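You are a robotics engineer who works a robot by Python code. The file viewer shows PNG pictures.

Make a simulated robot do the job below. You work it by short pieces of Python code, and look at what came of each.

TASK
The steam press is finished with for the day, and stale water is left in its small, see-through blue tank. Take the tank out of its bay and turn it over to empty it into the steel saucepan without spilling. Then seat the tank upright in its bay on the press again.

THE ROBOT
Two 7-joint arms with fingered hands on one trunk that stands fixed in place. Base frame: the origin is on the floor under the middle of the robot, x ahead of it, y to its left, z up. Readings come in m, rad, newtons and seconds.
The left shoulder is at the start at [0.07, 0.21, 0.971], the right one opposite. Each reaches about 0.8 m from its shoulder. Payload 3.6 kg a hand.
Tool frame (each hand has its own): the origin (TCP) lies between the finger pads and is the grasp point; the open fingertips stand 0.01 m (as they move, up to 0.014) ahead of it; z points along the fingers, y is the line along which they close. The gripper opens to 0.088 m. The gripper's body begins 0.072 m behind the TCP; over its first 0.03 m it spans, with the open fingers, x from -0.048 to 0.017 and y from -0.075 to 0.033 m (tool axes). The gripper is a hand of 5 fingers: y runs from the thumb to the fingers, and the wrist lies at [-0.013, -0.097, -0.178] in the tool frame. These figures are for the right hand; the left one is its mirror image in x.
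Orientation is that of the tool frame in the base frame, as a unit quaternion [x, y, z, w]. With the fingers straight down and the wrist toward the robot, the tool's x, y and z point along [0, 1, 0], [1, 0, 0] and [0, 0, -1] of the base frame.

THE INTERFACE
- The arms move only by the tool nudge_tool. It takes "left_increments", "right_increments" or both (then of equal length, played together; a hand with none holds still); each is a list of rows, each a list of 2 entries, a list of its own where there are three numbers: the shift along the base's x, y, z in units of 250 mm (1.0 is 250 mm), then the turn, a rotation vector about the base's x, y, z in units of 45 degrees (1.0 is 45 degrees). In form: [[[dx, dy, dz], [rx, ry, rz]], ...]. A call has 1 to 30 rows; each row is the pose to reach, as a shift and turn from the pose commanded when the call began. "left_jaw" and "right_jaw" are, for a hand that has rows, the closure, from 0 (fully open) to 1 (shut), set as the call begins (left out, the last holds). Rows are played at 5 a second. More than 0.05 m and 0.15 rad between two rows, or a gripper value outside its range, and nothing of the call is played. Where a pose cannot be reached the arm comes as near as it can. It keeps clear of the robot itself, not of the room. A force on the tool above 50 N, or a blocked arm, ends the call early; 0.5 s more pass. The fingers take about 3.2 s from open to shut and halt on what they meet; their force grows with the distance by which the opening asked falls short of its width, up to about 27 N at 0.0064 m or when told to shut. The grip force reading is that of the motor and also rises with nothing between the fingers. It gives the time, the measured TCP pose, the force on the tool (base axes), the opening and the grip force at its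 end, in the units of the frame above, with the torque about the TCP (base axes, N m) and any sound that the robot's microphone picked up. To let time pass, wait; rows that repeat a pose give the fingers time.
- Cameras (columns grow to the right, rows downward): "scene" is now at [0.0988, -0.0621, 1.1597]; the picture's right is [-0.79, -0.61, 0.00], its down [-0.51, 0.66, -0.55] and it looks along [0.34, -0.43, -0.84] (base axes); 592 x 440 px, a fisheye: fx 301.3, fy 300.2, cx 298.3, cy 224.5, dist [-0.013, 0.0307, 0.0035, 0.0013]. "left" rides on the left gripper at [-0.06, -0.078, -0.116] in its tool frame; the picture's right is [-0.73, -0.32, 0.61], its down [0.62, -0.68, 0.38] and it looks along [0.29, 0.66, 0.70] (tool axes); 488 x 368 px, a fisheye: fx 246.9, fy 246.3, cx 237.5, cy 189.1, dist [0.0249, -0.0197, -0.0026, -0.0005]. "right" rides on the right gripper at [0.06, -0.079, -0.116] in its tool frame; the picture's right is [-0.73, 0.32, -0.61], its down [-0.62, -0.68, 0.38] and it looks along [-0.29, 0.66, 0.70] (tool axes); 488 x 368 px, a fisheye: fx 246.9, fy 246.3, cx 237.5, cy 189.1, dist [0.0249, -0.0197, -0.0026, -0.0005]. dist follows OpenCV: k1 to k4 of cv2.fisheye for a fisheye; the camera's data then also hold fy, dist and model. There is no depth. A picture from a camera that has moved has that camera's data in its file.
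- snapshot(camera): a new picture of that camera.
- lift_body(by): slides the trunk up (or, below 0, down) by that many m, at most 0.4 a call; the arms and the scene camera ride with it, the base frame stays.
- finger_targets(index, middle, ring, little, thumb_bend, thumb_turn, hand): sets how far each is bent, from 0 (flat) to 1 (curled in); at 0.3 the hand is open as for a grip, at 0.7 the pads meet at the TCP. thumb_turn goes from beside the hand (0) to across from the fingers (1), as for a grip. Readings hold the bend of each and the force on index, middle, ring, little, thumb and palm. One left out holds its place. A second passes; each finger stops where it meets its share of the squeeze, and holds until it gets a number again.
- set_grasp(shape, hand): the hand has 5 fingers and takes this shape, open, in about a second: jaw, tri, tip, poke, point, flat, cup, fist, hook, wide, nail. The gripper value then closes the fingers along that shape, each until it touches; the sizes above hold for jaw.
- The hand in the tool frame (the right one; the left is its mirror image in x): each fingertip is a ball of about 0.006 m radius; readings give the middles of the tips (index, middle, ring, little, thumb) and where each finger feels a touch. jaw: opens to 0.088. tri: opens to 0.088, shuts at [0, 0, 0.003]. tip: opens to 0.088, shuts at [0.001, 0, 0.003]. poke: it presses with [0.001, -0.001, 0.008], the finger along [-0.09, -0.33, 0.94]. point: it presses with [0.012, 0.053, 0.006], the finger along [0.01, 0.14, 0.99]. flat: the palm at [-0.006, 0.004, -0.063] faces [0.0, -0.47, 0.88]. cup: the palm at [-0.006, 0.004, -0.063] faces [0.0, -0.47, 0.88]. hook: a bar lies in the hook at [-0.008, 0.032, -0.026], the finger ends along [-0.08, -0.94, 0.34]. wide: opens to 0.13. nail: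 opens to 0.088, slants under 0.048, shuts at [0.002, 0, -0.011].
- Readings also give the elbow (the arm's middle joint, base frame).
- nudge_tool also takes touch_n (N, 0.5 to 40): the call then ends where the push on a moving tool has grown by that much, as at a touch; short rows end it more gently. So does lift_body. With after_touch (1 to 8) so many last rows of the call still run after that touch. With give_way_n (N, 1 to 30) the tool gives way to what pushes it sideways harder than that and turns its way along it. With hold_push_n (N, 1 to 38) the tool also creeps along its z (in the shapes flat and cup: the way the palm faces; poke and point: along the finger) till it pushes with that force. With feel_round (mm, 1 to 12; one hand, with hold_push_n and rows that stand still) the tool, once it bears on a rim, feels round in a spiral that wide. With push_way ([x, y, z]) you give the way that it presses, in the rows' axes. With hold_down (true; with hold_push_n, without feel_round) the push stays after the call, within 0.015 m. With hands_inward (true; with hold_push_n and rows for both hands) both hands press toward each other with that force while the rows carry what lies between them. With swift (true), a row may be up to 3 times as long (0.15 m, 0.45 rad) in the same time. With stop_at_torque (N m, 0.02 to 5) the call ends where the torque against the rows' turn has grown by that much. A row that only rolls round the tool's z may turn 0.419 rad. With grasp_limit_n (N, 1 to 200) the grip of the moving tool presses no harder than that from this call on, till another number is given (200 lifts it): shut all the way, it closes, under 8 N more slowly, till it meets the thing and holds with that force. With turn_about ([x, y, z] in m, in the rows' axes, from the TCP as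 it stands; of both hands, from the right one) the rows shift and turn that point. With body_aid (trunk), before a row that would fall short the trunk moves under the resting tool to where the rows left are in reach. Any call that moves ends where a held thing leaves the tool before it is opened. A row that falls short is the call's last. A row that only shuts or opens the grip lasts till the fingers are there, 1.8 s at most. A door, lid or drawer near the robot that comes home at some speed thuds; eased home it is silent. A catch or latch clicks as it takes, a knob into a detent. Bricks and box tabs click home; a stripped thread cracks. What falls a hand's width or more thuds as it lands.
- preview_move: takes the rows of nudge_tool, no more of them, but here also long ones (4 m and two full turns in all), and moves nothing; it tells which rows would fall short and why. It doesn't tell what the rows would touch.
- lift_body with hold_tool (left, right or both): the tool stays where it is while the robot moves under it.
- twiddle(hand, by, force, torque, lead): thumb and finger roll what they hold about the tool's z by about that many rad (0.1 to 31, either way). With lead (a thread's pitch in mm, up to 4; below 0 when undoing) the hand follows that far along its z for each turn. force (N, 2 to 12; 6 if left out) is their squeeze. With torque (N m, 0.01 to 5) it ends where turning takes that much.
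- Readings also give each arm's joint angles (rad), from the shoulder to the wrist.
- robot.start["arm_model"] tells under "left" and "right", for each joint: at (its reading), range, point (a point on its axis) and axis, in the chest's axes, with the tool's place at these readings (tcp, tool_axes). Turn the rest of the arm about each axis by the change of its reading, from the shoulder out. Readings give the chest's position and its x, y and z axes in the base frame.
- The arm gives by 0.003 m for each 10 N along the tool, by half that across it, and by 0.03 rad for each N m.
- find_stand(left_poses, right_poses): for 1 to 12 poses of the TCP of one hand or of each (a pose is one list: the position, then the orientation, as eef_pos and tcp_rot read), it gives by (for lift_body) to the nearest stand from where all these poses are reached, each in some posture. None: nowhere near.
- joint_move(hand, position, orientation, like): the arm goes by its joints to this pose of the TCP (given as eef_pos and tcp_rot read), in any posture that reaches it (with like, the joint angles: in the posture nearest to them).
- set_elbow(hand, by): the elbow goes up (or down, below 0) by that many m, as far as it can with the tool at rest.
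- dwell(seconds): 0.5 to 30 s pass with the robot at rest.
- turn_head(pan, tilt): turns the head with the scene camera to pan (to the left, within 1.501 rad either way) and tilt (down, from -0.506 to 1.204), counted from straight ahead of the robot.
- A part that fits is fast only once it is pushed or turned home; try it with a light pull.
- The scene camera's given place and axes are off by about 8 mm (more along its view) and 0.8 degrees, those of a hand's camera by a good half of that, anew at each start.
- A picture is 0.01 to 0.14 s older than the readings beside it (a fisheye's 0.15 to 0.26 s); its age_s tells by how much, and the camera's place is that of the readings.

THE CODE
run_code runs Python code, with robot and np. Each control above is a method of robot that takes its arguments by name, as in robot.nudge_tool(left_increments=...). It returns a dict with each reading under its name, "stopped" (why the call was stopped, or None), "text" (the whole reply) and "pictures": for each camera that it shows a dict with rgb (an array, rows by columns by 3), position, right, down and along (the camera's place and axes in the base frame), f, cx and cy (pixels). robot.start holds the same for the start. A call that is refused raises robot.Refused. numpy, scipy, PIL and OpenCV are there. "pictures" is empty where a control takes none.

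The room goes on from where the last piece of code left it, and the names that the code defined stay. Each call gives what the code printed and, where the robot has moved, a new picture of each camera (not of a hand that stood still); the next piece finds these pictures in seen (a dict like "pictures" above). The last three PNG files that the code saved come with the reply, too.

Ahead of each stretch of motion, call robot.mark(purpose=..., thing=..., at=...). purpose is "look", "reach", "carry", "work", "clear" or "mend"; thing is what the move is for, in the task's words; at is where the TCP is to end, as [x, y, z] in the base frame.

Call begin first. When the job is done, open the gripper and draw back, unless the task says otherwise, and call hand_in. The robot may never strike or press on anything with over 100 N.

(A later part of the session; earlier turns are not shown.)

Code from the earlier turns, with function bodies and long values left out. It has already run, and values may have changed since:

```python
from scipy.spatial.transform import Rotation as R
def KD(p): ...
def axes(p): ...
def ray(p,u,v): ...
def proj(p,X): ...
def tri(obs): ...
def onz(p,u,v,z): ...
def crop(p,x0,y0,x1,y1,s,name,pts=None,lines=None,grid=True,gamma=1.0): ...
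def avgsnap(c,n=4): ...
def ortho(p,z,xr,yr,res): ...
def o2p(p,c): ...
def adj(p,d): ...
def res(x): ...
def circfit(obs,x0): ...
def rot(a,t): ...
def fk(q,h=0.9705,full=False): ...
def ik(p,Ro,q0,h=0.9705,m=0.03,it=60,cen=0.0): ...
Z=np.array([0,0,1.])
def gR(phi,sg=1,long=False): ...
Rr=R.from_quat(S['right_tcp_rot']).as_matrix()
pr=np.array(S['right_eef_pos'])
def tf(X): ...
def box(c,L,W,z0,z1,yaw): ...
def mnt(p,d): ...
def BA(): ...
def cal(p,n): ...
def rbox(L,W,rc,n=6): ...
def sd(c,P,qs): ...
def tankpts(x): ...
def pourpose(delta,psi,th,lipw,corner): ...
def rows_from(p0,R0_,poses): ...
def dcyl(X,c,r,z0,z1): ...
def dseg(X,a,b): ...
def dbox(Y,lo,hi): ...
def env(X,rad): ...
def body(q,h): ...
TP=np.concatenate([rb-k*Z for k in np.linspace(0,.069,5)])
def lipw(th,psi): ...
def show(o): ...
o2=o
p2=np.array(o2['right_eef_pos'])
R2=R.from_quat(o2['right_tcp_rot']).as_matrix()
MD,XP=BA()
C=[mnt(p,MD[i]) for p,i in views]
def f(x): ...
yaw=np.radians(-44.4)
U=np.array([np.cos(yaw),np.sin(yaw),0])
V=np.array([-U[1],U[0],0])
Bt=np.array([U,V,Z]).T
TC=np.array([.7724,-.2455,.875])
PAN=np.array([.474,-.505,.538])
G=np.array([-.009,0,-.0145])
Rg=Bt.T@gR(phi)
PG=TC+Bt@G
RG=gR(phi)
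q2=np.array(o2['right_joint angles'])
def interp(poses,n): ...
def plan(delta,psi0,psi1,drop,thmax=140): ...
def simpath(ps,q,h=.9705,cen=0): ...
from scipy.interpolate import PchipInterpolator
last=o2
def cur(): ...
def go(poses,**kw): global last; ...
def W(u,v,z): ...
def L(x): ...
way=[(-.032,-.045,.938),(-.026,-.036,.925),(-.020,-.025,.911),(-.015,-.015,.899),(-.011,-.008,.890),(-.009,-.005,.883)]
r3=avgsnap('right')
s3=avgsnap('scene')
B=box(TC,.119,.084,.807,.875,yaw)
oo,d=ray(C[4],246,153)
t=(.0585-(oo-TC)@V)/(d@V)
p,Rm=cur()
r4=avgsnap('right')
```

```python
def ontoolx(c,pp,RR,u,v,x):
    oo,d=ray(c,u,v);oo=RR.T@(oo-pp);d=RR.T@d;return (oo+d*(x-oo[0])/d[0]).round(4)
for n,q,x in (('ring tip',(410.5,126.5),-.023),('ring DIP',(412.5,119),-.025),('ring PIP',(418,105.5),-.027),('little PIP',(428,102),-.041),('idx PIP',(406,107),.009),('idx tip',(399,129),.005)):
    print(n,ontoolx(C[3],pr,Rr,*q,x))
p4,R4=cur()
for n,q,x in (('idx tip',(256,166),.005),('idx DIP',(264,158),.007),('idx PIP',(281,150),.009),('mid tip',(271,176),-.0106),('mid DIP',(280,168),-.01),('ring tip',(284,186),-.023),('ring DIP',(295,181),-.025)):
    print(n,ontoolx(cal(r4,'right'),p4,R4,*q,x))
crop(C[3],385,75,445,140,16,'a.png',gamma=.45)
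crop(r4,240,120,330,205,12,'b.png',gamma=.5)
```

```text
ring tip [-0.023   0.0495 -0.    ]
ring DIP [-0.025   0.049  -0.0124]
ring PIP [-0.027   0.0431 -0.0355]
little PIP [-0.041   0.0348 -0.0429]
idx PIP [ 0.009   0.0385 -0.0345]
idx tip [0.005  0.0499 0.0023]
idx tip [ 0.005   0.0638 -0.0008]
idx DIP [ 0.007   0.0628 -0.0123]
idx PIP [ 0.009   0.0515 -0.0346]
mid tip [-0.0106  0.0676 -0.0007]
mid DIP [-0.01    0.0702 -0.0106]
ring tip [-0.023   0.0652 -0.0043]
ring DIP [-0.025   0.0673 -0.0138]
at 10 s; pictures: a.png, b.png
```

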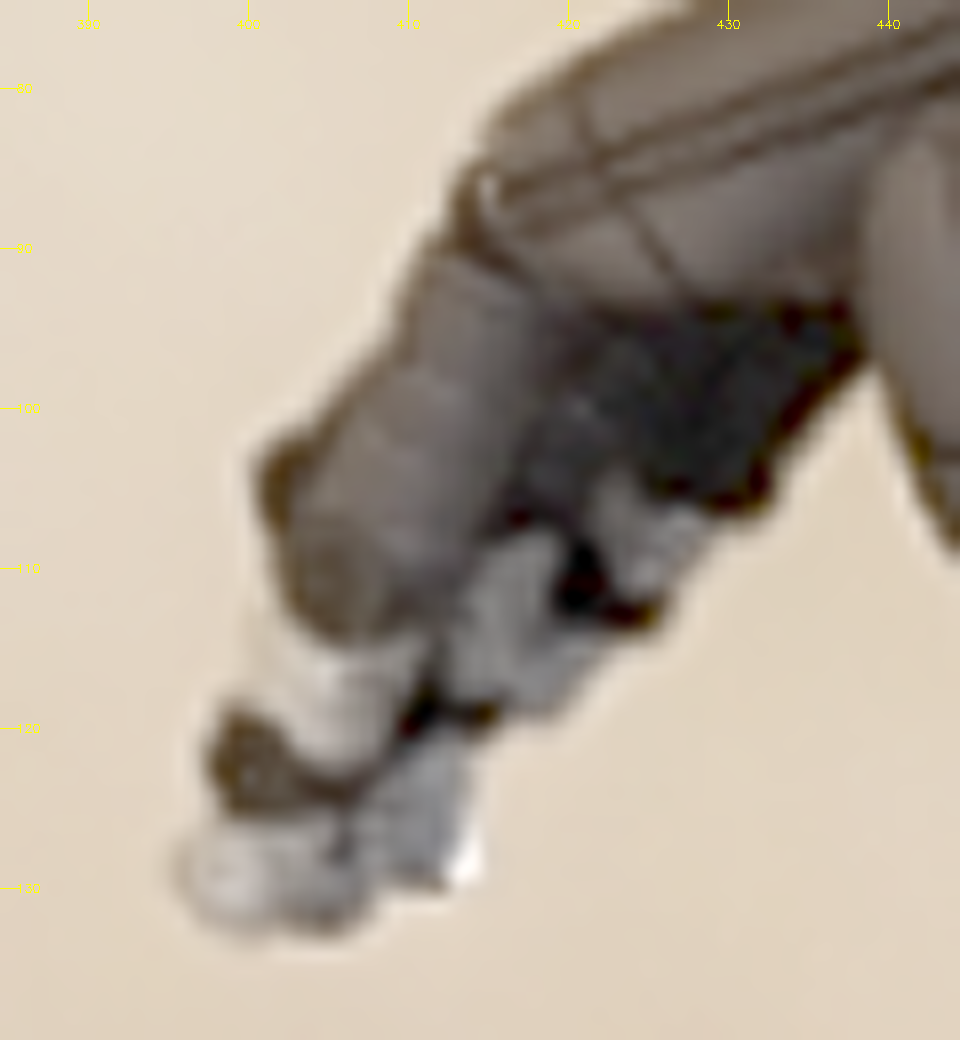

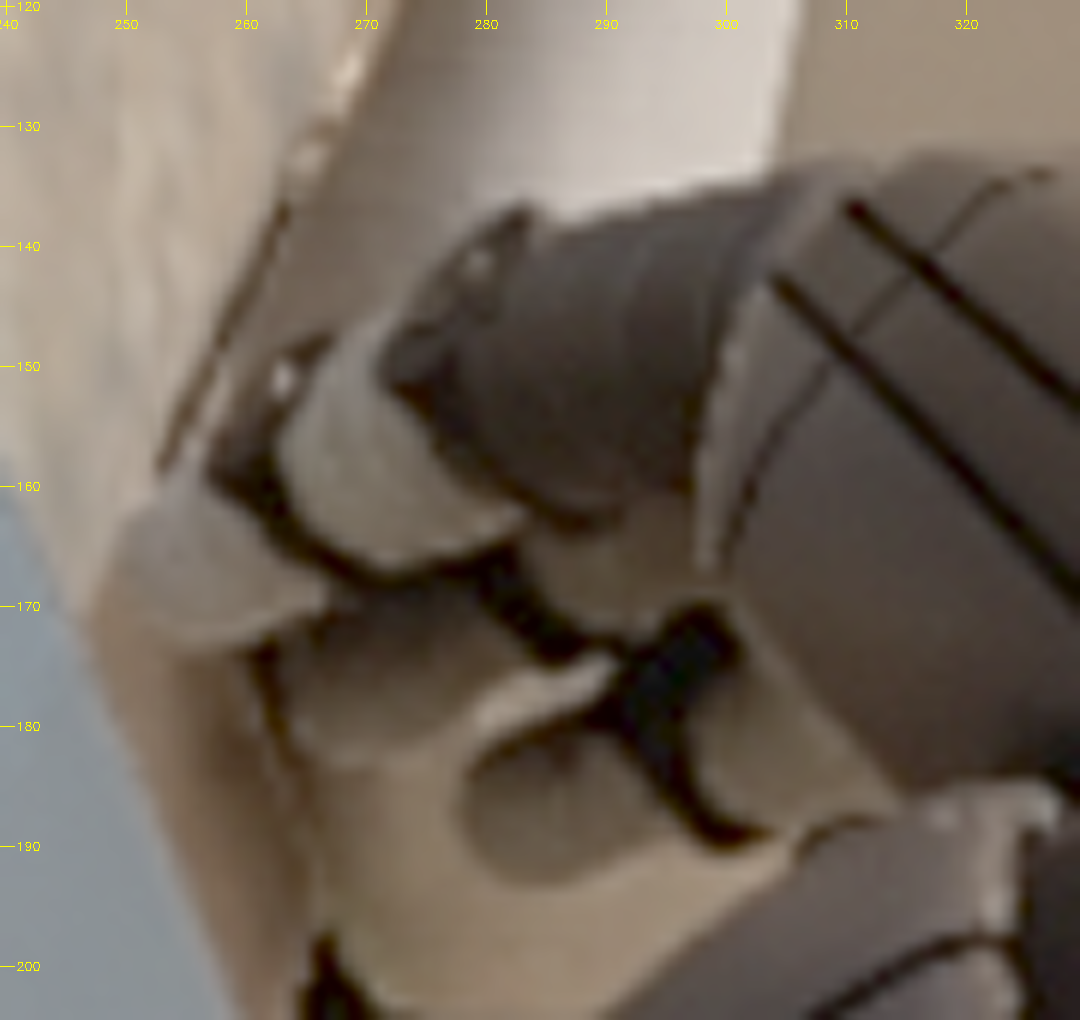

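```python
robot.mark(purpose='reach',thing='blue tank',at=L(W(-.016,-.001,.858)))
go([(W(*w),RG) for w in [(-.019,-.010,.877),(-.018,-.007,.872),(-.017,-.004,.867),(-.016,-.002,.862),(-.016,-.001,.858)]],touch_n=3)
if last['stopped'] is None:
    pc=cur()
    go([pc],right_jaw=.5,grasp_limit_n=18)
r5=avgsnap('right')
crop(cal(r5,'right'),40,60,360,368,4,'a.png',gamma=.8,lines=B)
```

```text
None {'t': 12.6, 'right_eef_pos': [0.7606, -0.2322, 0.8591], 'right_tcp_rot': [0.368, 0.897, -0.092, 0.227], 'right_contact_force': [-1.3, 0.0, -1.7], 'right_moment': [-0.01, 0.0, -0.04], 'right_width': 0.1068, 'right_grasp_force': 0.0, 'right_shape': 'wide', 'right_bend': [0.25, 0.24, 0.23, 0.16, 0.0, 1.0], 'right_finger forces': [0.1, 0.0, 0.4, 0.0, 0.0, 0.1], 'right_fingertips': [[0.0051, 0.0584, -0.0036], [-0.0089, 0.0591, -0.0019], [-0.023, 0.0595, -0.0051], [-0.0352, 0.0576, -0.0227], [0.0004, -0.0598, -0.0042]], 'right_touch': [None, None, [-0.0252, 0.0565, -0.0436], None, None], 'right_joint angles': [1.435, 0.41, -0.962, 0.833, 1.025, -1.084, -0.649], 'right_elbow': [0.3629, -0.3105, 0.9478], "right joints allow a turn about the tool's z of": [1.396, -0.175], 'chest position': [0.003, -0.0006, 0.9712]}
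  > right joints allow a turn about the tool's z of: [1.396, -0.175]
tank frame [-0.0177  0.0012  0.8591] rot err deg [ 0.12 -0.36 -0.18]
None {'t': 14.0, 'right_eef_pos': [0.7614, -0.2338, 0.8594], 'right_tcp_rot': [0.368, 0.898, -0.092, 0.225], 'right_contact_force': [-1.4, -1.0, 4.0], 'right_mean force': [-0.34, -0.32, 1.69], 'right_moment': [-0.01, 0.15, 0.08], 'right_width': 0.0889, 'right_grasp_force': 17.9, 'right_shape': 'wide', 'right_bend': [0.3, 0.35, 0.35, 0.38, 0.37, 0.98], 'right_finger forces': [16.4, 6.6, 4.7, 0.1, 29.6, 0.0], 'right_fingertips': [[0.0048, 0.051, 0.0008], [-0.0093, 0.0454, 0.0025], [-0.0228, 0.0438, -0.0001], [-0.0372, 0.0409, -0.0129], [-0.0011, -0.0501, 0.001]], 'right_touch': [[0.007, 0.0418, -0.021], [-0.0084, 0.0412, 0.0031], [-0.0227, 0.041, 0.0003], None, [0.0013, -0.0433, -0.0175]], 'right_joint angles': [1.438, 0.408, -0.962, 0.827, 1.028, -1.089, -0.653], 'right_elbow': [0.3617, -0.3085, 0.949], "right joints allow a turn about the tool's z of": [1.396, -0.175], 'chest position': [0.0027, -0.0008, 0.9718]}
  > right joints allow a turn about the tool's z of: [1.396, -0.175]
tank frame [-1.600e-02  7.000e-04  8.594e-01] rot err deg [-0.09  0.23  0.02]
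at 14 s; pictures: scene, right, a.png
```

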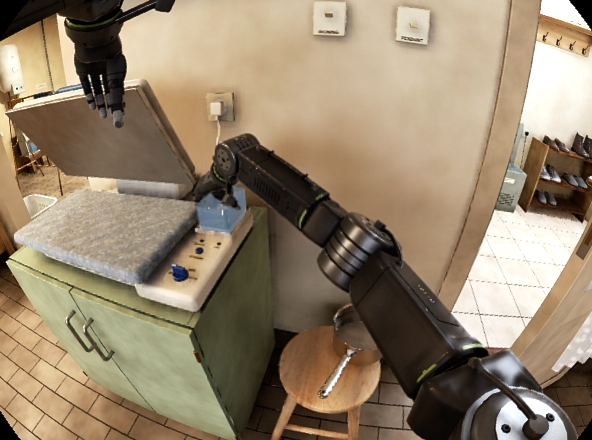

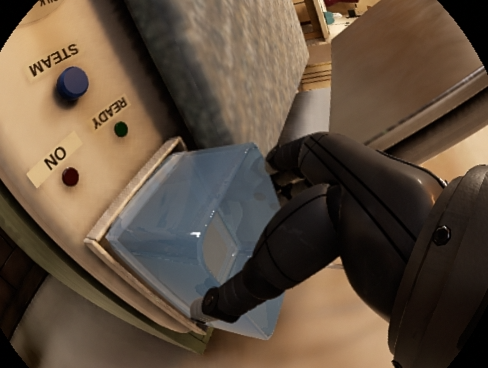

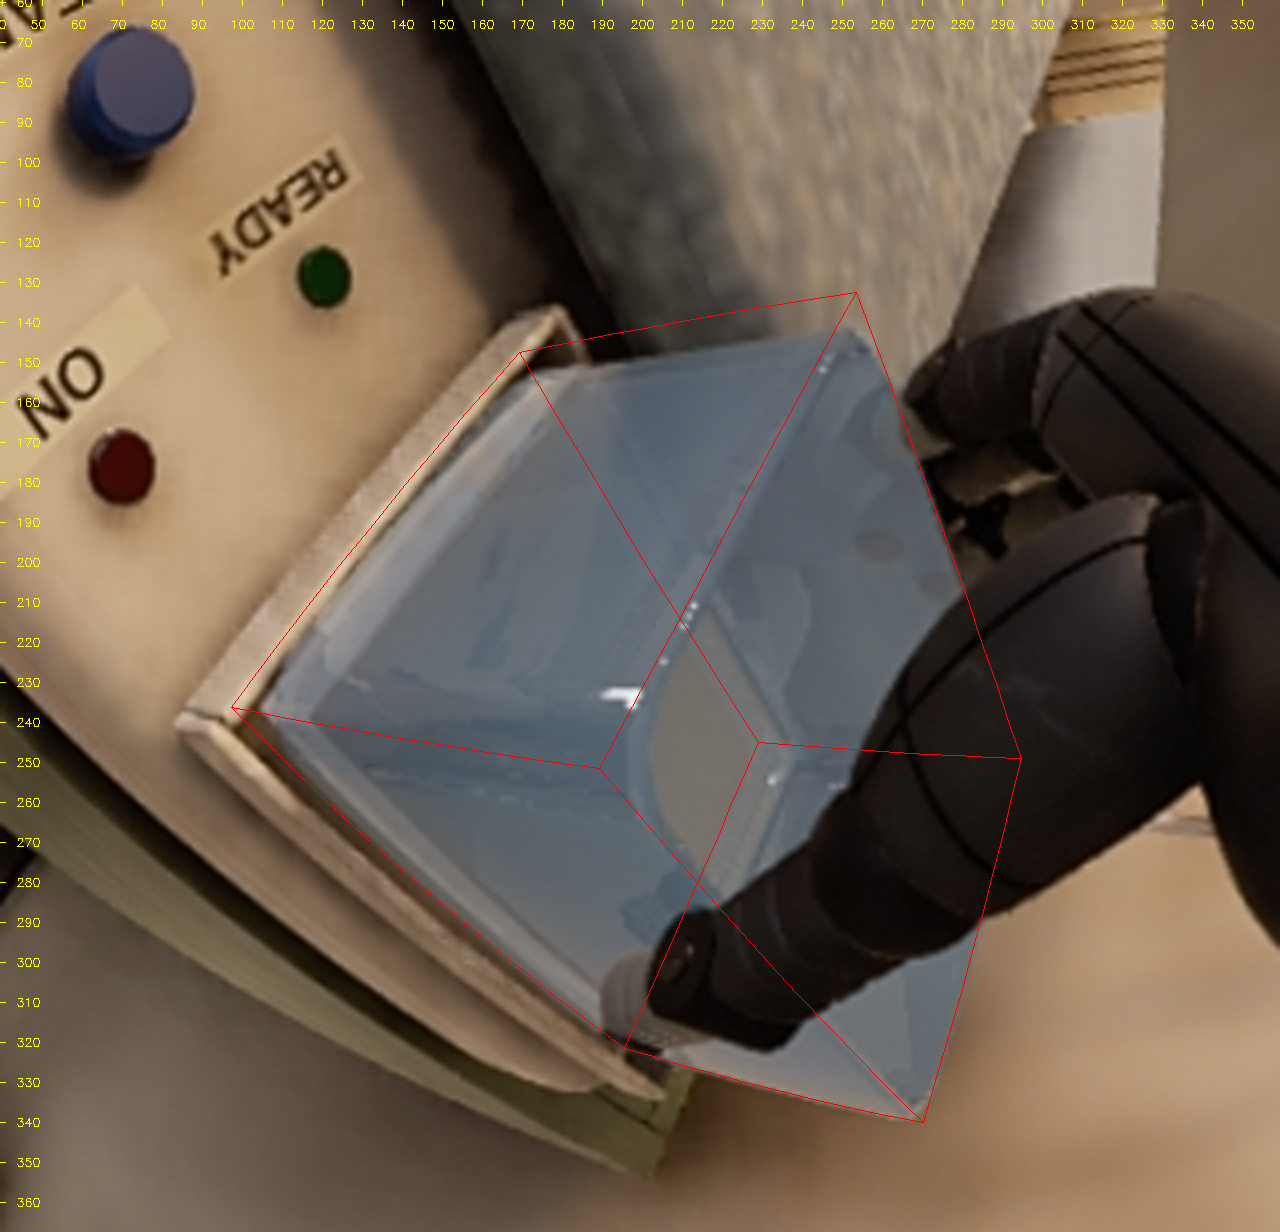

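```python
pG,RGm=cur();oG=last
robot.mark(purpose='carry',thing='blue tank',at=L(pG+.026*Z-.010*V-.002*U))
go([(pG+dz*Z+dv*V+du*U,RG) for du,dv,dz in [(0,-.0005,.003),(0,-.001,.008),(-.0005,-.0015,.013),(-.001,-.002,.018),(-.0015,-.006,.022),(-.002,-.010,.026)]],touch_n=14)
r6=avgsnap('right');s6=avgsnap('scene')
crop(r5,60,110,320,360,4,'a.png',gamma=.8)
crop(r6,60,110,320,360,4,'b.png',gamma=.8)
crop(s6,170,140,290,260,8,'c.png',gamma=.8)
```

```text
None {'t': 16.0, 'right_eef_pos': [0.7521, -0.2382, 0.8842], 'right_tcp_rot': [0.364, 0.9, -0.091, 0.224], 'right_contact_force': [0.7, -0.5, -1.1], 'right_moment': [0.05, 0.04, 0.04], 'right_width': 0.0822, 'right_grasp_force': 17.8, 'right_shape': 'wide', 'right_bend': [0.31, 0.34, 0.35, 0.38, 0.36, 0.97], 'right_finger forces': [16.1, 7.2, 5.5, 0.0, 28.8, 0.1], 'right_fingertips': [[0.0048, 0.051, 0.0008], [-0.0093, 0.0462, 0.0025], [-0.0236, 0.045, -0.0004], [-0.0357, 0.0421, -0.0131], [0.0006, -0.0498, 0.0009]], 'right_touch': [[0.0071, 0.0427, -0.0213], [-0.0093, 0.0416, 0.0033], [-0.0225, 0.0423, 0.0005], None, [0.001, -0.0418, -0.0181]], 'right_joint angles': [1.464, 0.438, -0.944, 0.876, 1.04, -1.148, -0.648], 'right_elbow': [0.3585, -0.3195, 0.956], "right joints allow a turn about the tool's z of": [1.396, -0.349], 'chest position': [0.0036, -0.0007, 0.971]}
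  > right joints allow a turn about the tool's z of: [1.396, -0.349]
tank frame [-0.0196 -0.009   0.8842] rot err deg [-0.04  0.03  0.35]
at 16 s; pictures: scene, right, a.png, b.png, c.png
```

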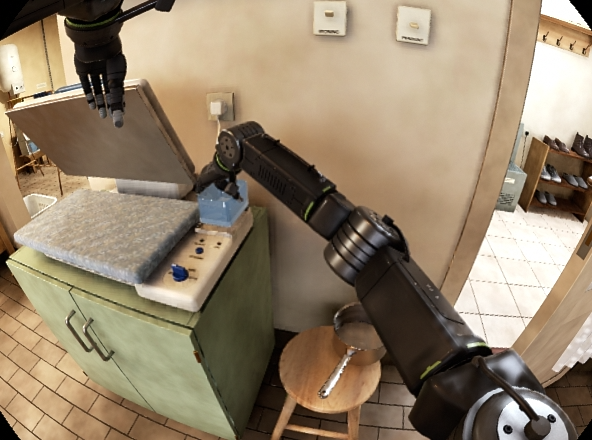

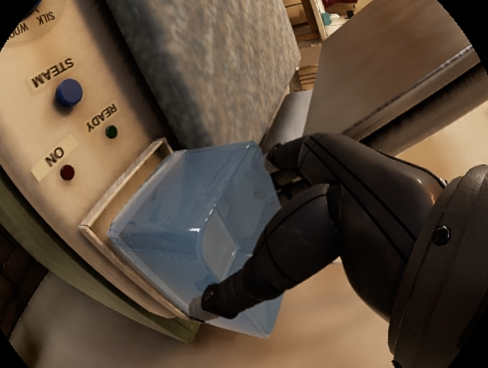

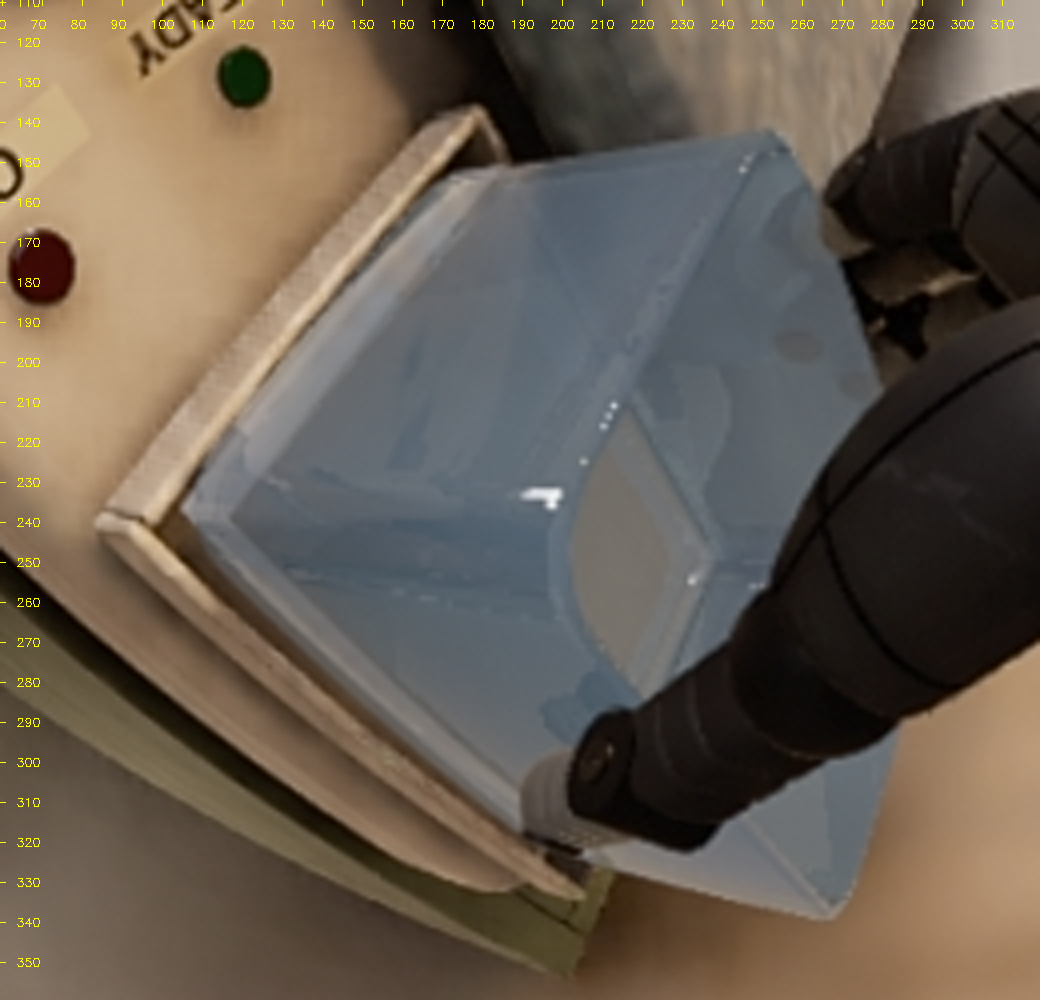

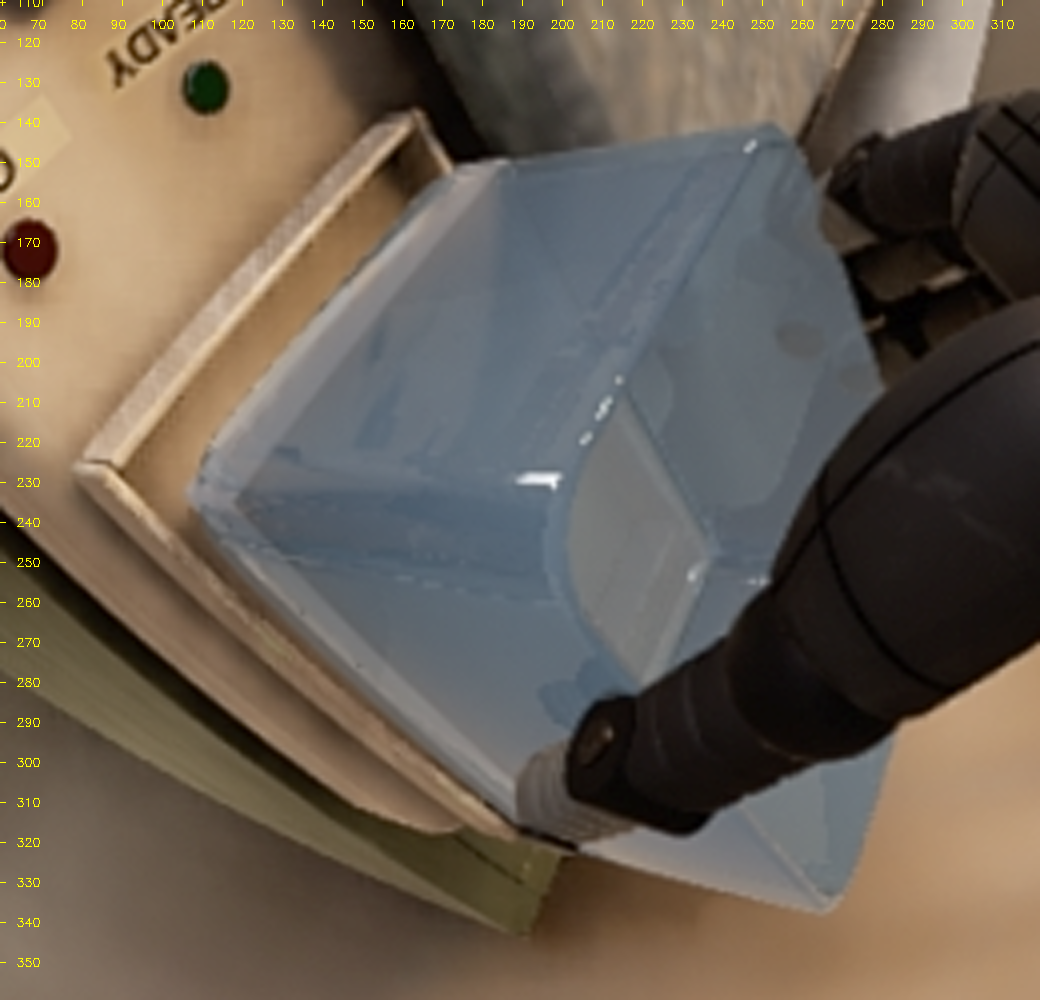

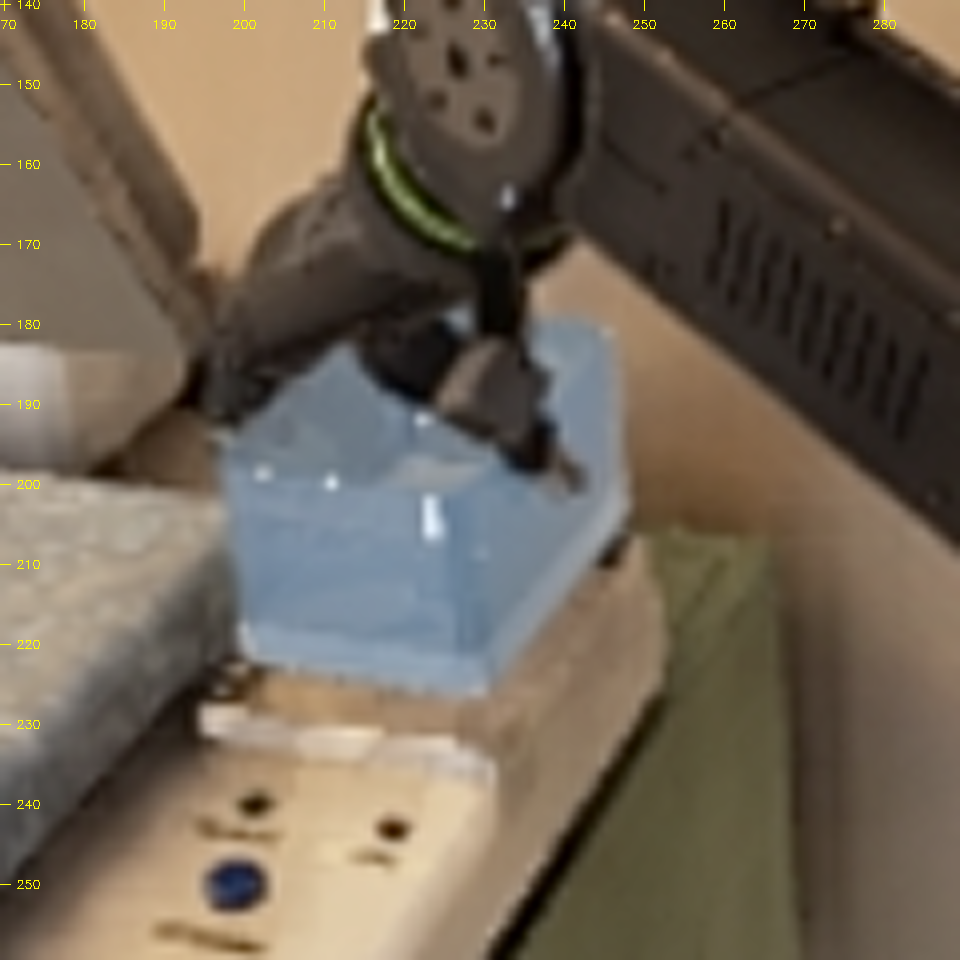

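```python
G=np.array([-.018,0,-.0156])
rb=rbox(.119,.085,.011);rb=np.concatenate([np.linspace(rb[i],rb[(i+1)%24],5) for i in range(24)]);TP=np.concatenate([rb-k*Z for k in np.linspace(0,.069,5)])
_h=PchipInterpolator([0,20,40,65,85,105,125,150],[.100,.087,.070,.048,.036,.040,.066,.118])
_d=PchipInterpolator([0,50,100,150],[-.014,-.016,-.010,-.018])
def lipw(th,psi):
    d=np.array([np.cos(np.radians(psi)),np.sin(np.radians(psi)),0]);return PAN+Z*float(_h(th))+d*float(_d(th))
def PP(th):
    psi=-110-35*th/140;p,Ro,Rt=pourpose(-45,psi,th,lipw(th,psi),(1,-1));return p,Ro
def ease(n): t=np.arange(1,n+1)/n;return t*t*(3-2*t)
def bez(P,t):
    P=np.array(P)
    while len(P)>1:P=P[:-1]*(1-t)+P[1:]*t
    return P[0]
def slerp(A,B_,t): return R.from_rotvec(R.from_matrix(B_@A.T).as_rotvec()*t).as_matrix()@A
p,Rm=cur();pe,Re=PP(0)
ctrl=[p,p-.17*V-.015*U+.015*Z,pe+.15*Z+.03*V,pe]
path=[(bez(ctrl,t),slerp(RG,Re,t*t*(3-2*t))) for t in ease(24)]
sim=simpath(path,np.array(last['right_joint angles']))
for (q,e),(pp,Ro) in list(zip(sim,path))[1::2]:
    print(tf(pp),q.round(2),round(e,4),{k:v for k,v in env(pp+(TP-G)@(Ro@Rg.T).T,0).items() if v<.06},{k:v for k,v in env(*body(q,.9705)).items() if v<.06})
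t=robot.preview_move(right_increments=rows_from(p,Rm,path))['text'];print(t[:100])
if t.startswith('every'):
    robot.mark(purpose='carry',thing='blue tank',at=L(pe))
    go(path)
    r7=avgsnap('right');s7=avgsnap('scene')
    ring=PAN+.088*np.c_[np.cos(np.linspace(0,6.28,40)),np.sin(np.linspace(0,6.28,40)),np.zeros(40)]
    crop(cal(r7,'right'),0,80,330,368,4,'a.png',gamma=.8,pts=ring)
    crop(cal(s7,'scene'),270,230,450,420,6,'b.png',gamma=.8,pts=ring)
```

```text
[-0.0205 -0.019   0.8849] [ 1.45  0.46 -0.94  0.91  1.04 -1.16 -0.64] 0.0002 {'press': 0.02, 'lid': 0.039} {'press': 0.058, 'lid': 0.015}
[-0.0236 -0.0458  0.8852] [ 1.41  0.56 -0.93  1.07  1.05 -1.19 -0.58] 0.0 {'press': 0.02} {'press': 0.058, 'lid': 0.04}
[-0.0294 -0.0843  0.8813] [ 1.34  0.7  -0.91  1.27  1.06 -1.22 -0.51] 0.0 {'press': 0.016} {'press': 0.054}
[-0.0382 -0.129   0.8693] [ 1.26  0.85 -0.88  1.47  1.07 -1.23 -0.42] 0.0 {'press': 0.023} {'press': 0.044}
[-0.0493 -0.1747  0.8472] [ 1.15  1.01 -0.86  1.66  1.06 -1.2  -0.3 ] 0.0 {} {'press': 0.055}
[-0.0616 -0.2171  0.8152] [ 1.01  1.16 -0.85  1.82  1.02 -1.12 -0.17] 0.0 {} {}
[-0.0732 -0.2531  0.7755] [ 0.88  1.29 -0.87  1.94  0.94 -1.01 -0.02] 0.0 {} {}
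[-0.0825 -0.2809  0.7323] [ 0.75  1.37 -0.91  2.    0.81 -0.9   0.14] 0.0 {} {}
[-0.0885 -0.3003  0.6906] [ 0.65  1.4  -0.96  2.    0.66 -0.81  0.29] 0.0 {} {}
[-0.0915 -0.3122  0.6553] [ 0.57  1.4  -0.99  1.98  0.53 -0.75  0.39] 0.0 {} {}
[-0.0923 -0.3183  0.6312] [ 0.53  1.38 -1.01  1.94  0.45 -0.71  0.45] 0.0 {'pan': 0.038, 'handle': 0.043} {}
[-0.0924 -0.3202  0.6224] [ 0.51  1.37 -1.01  1.93  0.42 -0.69  0.47] 0.0 {'pan': 0.029, 'handle': 0.034} {}
every row is in reach
right fingertips at the last pose, as now bent (base frame): [[0.527, -0.385, 
None {'t': 21.2, 'right_eef_pos': [0.4815, -0.4093, 0.6217], 'right_tcp_rot': [0.521, 0.819, -0.128, 0.201], 'right_contact_force': [-0.2, -0.1, -1.8], 'right_moment': [0.04, 0.02, 0.02], 'right_width': 0.0829, 'right_grasp_force': 17.6, 'right_shape': 'wide', 'right_bend': [0.32, 0.34, 0.35, 0.38, 0.36, 0.97], 'right_finger forces': [16.9, 6.7, 5.3, 0.0, 28.4, 0.0], 'right_fingertips': [[0.0059, 0.0503, 0.0008], [-0.0081, 0.0465, 0.0043], [-0.0218, 0.0452, -0.0003], [-0.0357, 0.0421, -0.0131], [0.0003, -0.0509, 0.0003]], 'right_touch': [[0.0084, 0.0434, -0.0207], [-0.0074, 0.0425, 0.0044], [-0.0222, 0.0422, -0.0003], None, [0.002, -0.0426, -0.017]], 'right_joint angles': [0.489, 1.375, -0.991, 1.937, 0.421, -0.689, 0.468], 'right_elbow': [0.1244, -0.5044, 0.9065], "right joints allow a turn about the tool's z of": [1.047, -2.793], 'chest position': [0.0022, -0.0027, 0.9727]}
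  > right joints allow a turn about the tool's z of: [1.047, -2.793]
tank frame [-0.0932 -0.3206  0.6217] rot err deg [0.13 0.39 0.07]
at 21 s; pictures: scene, right, a.png, b.png
```

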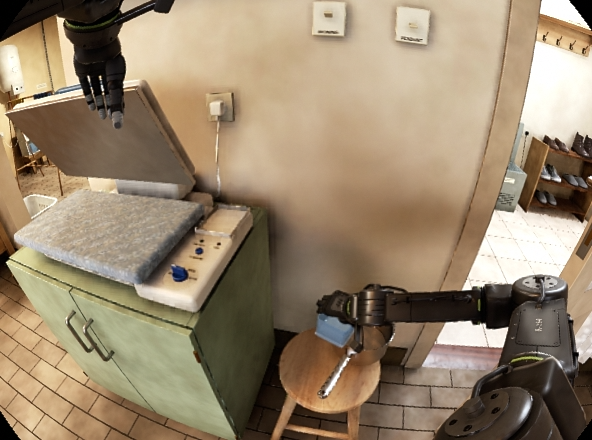

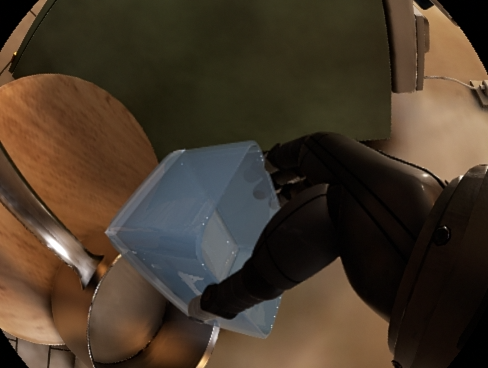

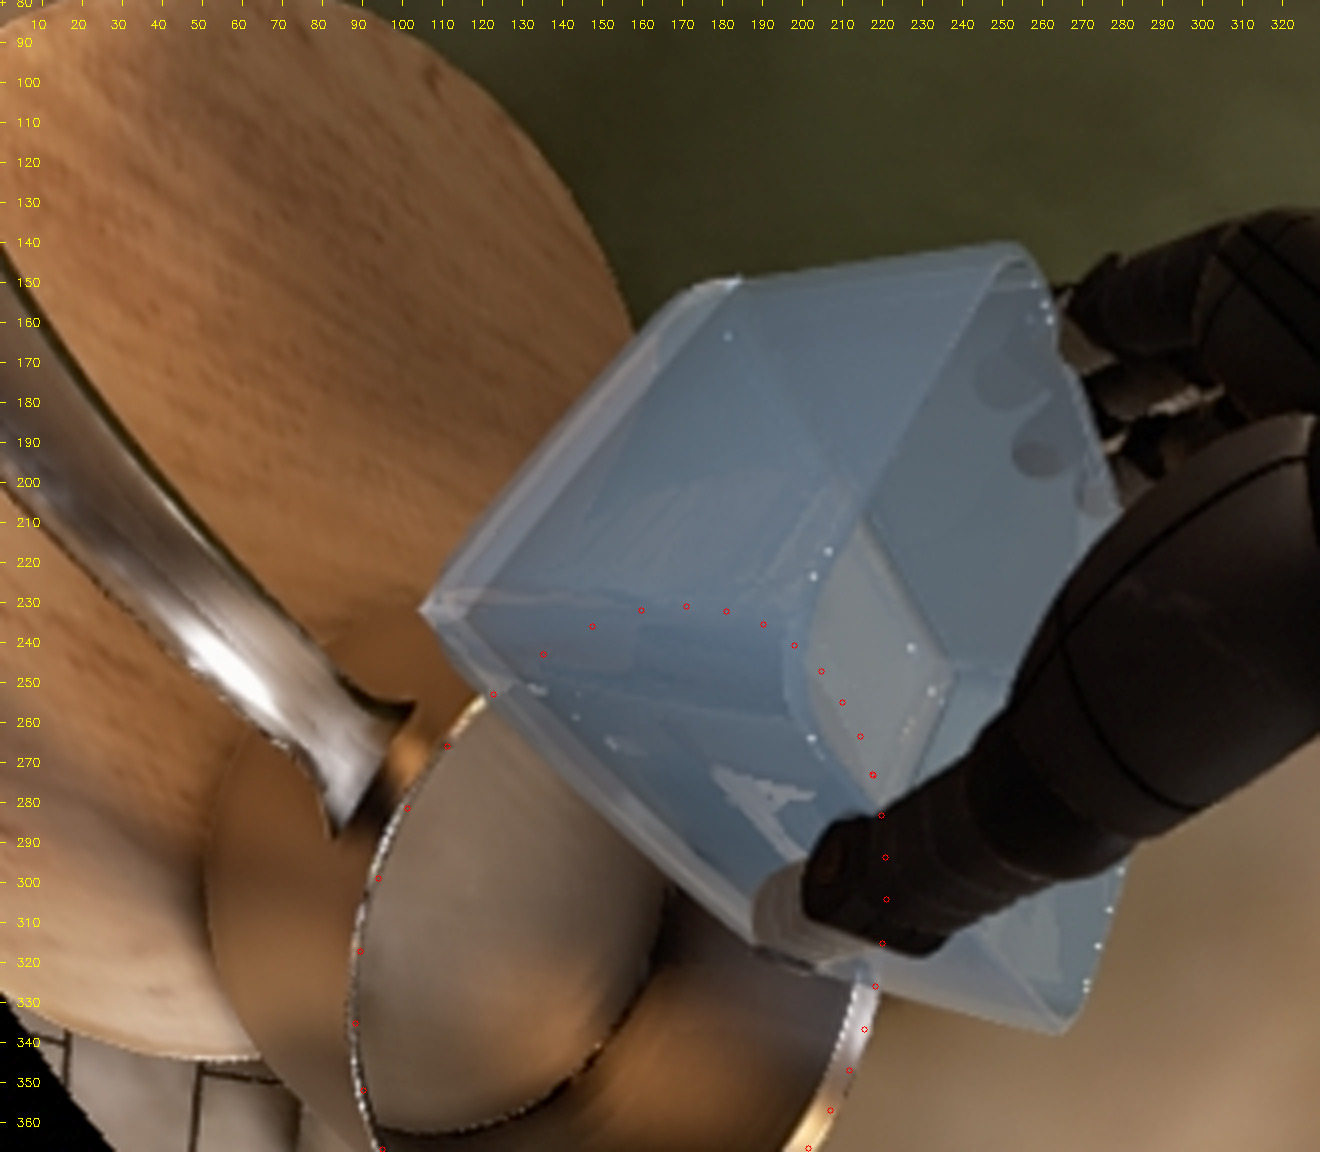

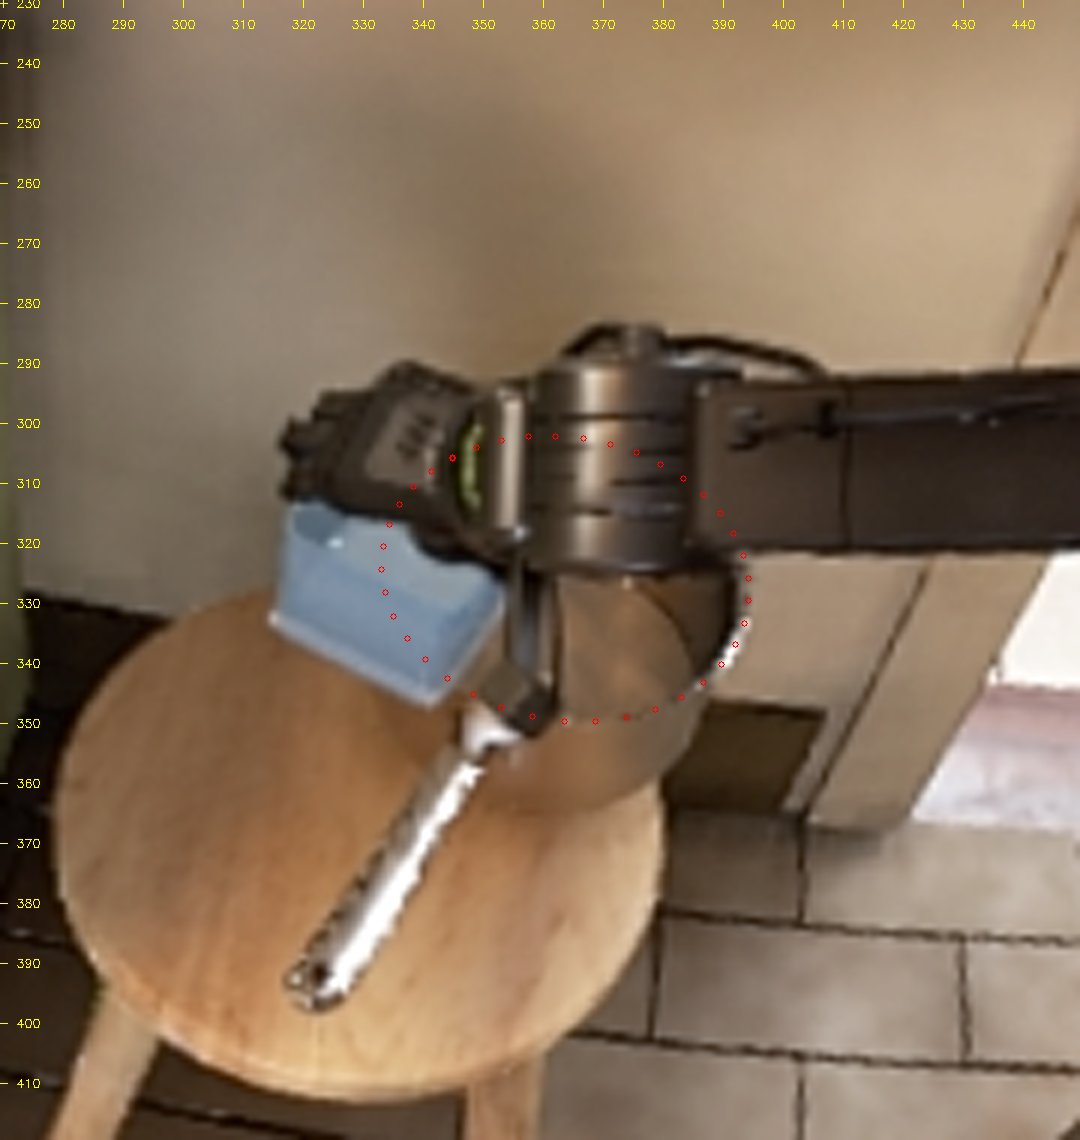

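```python
ths=[1.5,5,10,15,20,25,29,32.5,35.5]+list(np.linspace(38,80,21))
path=[PP(t) for t in ths]
t=robot.preview_move(right_increments=rows_from(*cur(),path))['text'];print(t[:200])
t2=robot.preview_move(right_increments=rows_from(*cur(),[PP(a) for a in range(5,151,5)]))['text'];print(t2[:200])
if t.startswith('every') and t2.startswith('every'):
    robot.mark(purpose='work',thing='blue tank',at=L(PP(150)[0]))
    go(path)
    r8=last['pictures']['right'];s8=last['pictures']['scene']
    crop(cal(r8,'right'),60,80,400,368,4,'a.png',gamma=.8,pts=ring)
    crop(cal(s8,'scene'),270,230,450,420,6,'b.png',gamma=.8)
```

```text
every row is in reach
right fingertips at the last pose, as now bent (base frame): [[0.514, -0.471, 0.687], [0.515, -0.48, 0.676], [0.513, -0.493, 0.669], [0.502, -0.509, 0.666], [0.452, -0.439, 0.614
every row is in reach
right fingertips at the last pose, as now bent (base frame): [[0.417, -0.552, 0.731], [0.428, -0.553, 0.722], [0.433, -0.557, 0.709], [0.431, -0.561, 0.69], [0.434, -0.46, 0.692]
None {'t': 28.4, 'right_eef_pos': [0.4819, -0.4589, 0.6495], 'right_tcp_rot': [0.661, 0.552, 0.496, 0.111], 'right_contact_force': [0.2, 0.5, -0.4], 'right_moment': [-0.04, 0.02, 0.01], 'right_width': 0.0821, 'right_grasp_force': 18.0, 'right_shape': 'wide', 'right_bend': [0.32, 0.34, 0.35, 0.38, 0.36, 0.98], 'right_finger forces': [17.4, 6.2, 5.3, 0.0, 29.8, 0.0], 'right_fingertips': [[0.0059, 0.0503, 0.0008], [-0.0094, 0.0461, 0.0025], [-0.0227, 0.0453, -0.0001], [-0.0357, 0.0421, -0.0131], [-0.0004, -0.0517, 0.0009]], 'right_touch': [[0.008, 0.0432, -0.0205], [-0.0087, 0.0424, 0.0025], [-0.0226, 0.0416, 0.0001], None, [0.0012, -0.0421, -0.0177]], 'right_joint angles': [-0.283, 0.552, 0.41, 1.51, -0.689, 0.503, 1.847], 'right_elbow': [0.0254, -0.3812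, 0.7182], "right joints allow a turn about the tool's z of": [4.014, -1.396], 'chest position': [0.0013, -0.0023, 0.9702]}
  > right joints allow a turn about the tool's z of: [4.014, -1.396]
tank frame [-0.0582 -0.3557  0.6495] rot err deg [-0.17  0.12 -0.55]
Traceback (most recent call last):
  File "code27", line 9, in <module>
    r8=last['pictures']['right'];s8=last['pictures']['scene']
       ~~~~~~~~~~~~~~~~^^^^^^^^^
KeyError: 'right'
at 28 s; pictures: scene, right
```

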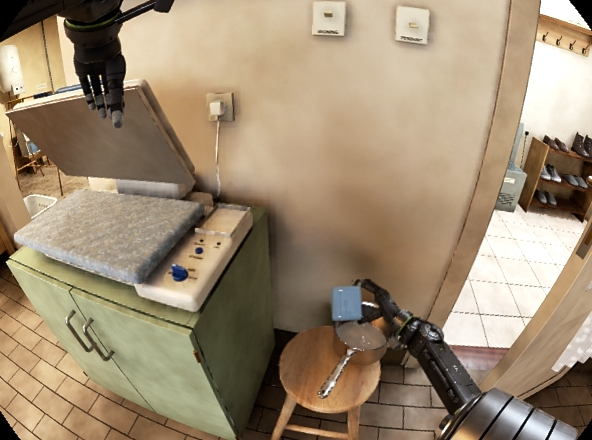

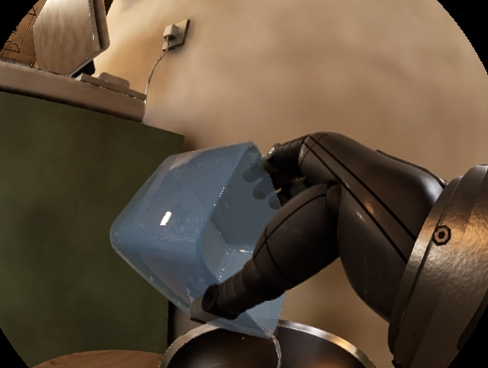

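```python
ths=[82,85,88,91,94,98,102,107,112,118,124,130,136,141,145,148,150]
path=[PP(t) for t in ths]
sim=simpath(path,np.array(last['right_joint angles']))
cl=[min(env(*body(q,.9705)).values()) for q,e in sim];print(cl,sim[-1][0].round(2))
t=robot.preview_move(right_increments=rows_from(*cur(),path))['text'];print(t[:100])
if t.startswith('every') and min(cl)>.012:
    robot.mark(purpose='work',thing='blue tank',at=L(PP(150)[0]))
    go(path)
    last=robot.dwell(seconds=1.5);show(last)
    r9=avgsnap('right',2);s9=avgsnap('scene',2)
    crop(cal(r9,'right'),60,80,400,368,4,'a.png',gamma=.8)
    crop(cal(s9,'scene'),270,230,450,420,6,'b.png',gamma=.8)
```

```text
[0.067, 0.068, 0.069, 0.069, 0.066, 0.061, 0.057, 0.051, 0.048, 0.046, 0.045, 0.043, 0.04, 0.036, 0.034, 0.032, 0.031] [ 0.09  0.05  0.81  1.19 -0.11  1.05  1.79]
every row is in reach
right fingertips at the last pose, as now bent (base frame): [[0.417, -0.551, 
None {'t': 34.8, 'right_eef_pos': [0.425, -0.5056, 0.7102], 'right_tcp_rot': [0.429, 0.133, 0.882, 0.142], 'right_contact_force': [0.4, 0.6, -1.1], 'right_moment': [-0.02, 0.04, 0.0], 'right_width': 0.0821, 'right_grasp_force': 17.7, 'right_shape': 'wide', 'right_bend': [0.32, 0.34, 0.35, 0.38, 0.36, 0.97], 'right_finger forces': [18.3, 6.7, 4.9, 0.0, 30.5, 0.0], 'right_fingertips': [[0.0046, 0.0504, 0.0007], [-0.0094, 0.0461, 0.0025], [-0.0227, 0.0453, -0.0001], [-0.0357, 0.0421, -0.0131], [0.0, -0.05, 0.001]], 'right_touch': [[0.0066, 0.0421, -0.0206], [-0.0084, 0.0419, 0.0031], [-0.0234, 0.0417, 0.0003], None, [0.0024, -0.0415, -0.0176]], 'right_joint angles': [0.08, 0.047, 0.81, 1.204, -0.113, 1.049, 1.789], 'right_elbow': [0.1162, -0.2465, 0.6657], "right joints allow a turn about the tool's z of": [1.745, -0.349], 'chest position': [0.0015, -0.0018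, 0.9706]}
  > right joints allow a turn about the tool's z of: [1.745, -0.349]
tank frame [-0.0662 -0.4289  0.7102] rot err deg [-0.21 -0.02 -0.04]
None {'t': 36.3, 'right_eef_pos': [0.4252, -0.5056, 0.7105], 'right_tcp_rot': [0.429, 0.133, 0.882, 0.142], 'right_contact_force': [-0.1, -0.1, -0.5], 'right_mean force': [-0.02, -0.22, -0.76], 'right_moment': [0.02, 0.05, 0.01], 'right_width': 0.0821, 'right_grasp_force': 18.3, 'right_shape': 'wide', 'right_bend': [0.32, 0.34, 0.35, 0.38, 0.36, 0.97], 'right_finger forces': [18.2, 6.6, 4.9, 0.0, 30.5, 0.0], 'right_fingertips': [[0.0046, 0.0504, 0.0007], [-0.0094, 0.0461, 0.0025], [-0.0227, 0.0453, -0.0001], [-0.0357, 0.0421, -0.0131], [0.0, -0.05, 0.001]], 'right_touch': [[0.0062, 0.0441, -0.021], [-0.009, 0.0414, 0.0028], [-0.023, 0.0419, 0.0002], None, [0.002, -0.0421, -0.0181]], 'right_joint angles': [0.082, 0.047, 0.81, 1.204, -0.113, 1.049, 1.789], 'right_elbow': [0.1162, -0.2465, 0.6657], 'chest position': [0.0015, -0.0018, 0.9706]}
at 36 s; pictures: scene, right, a.png, b.png
```

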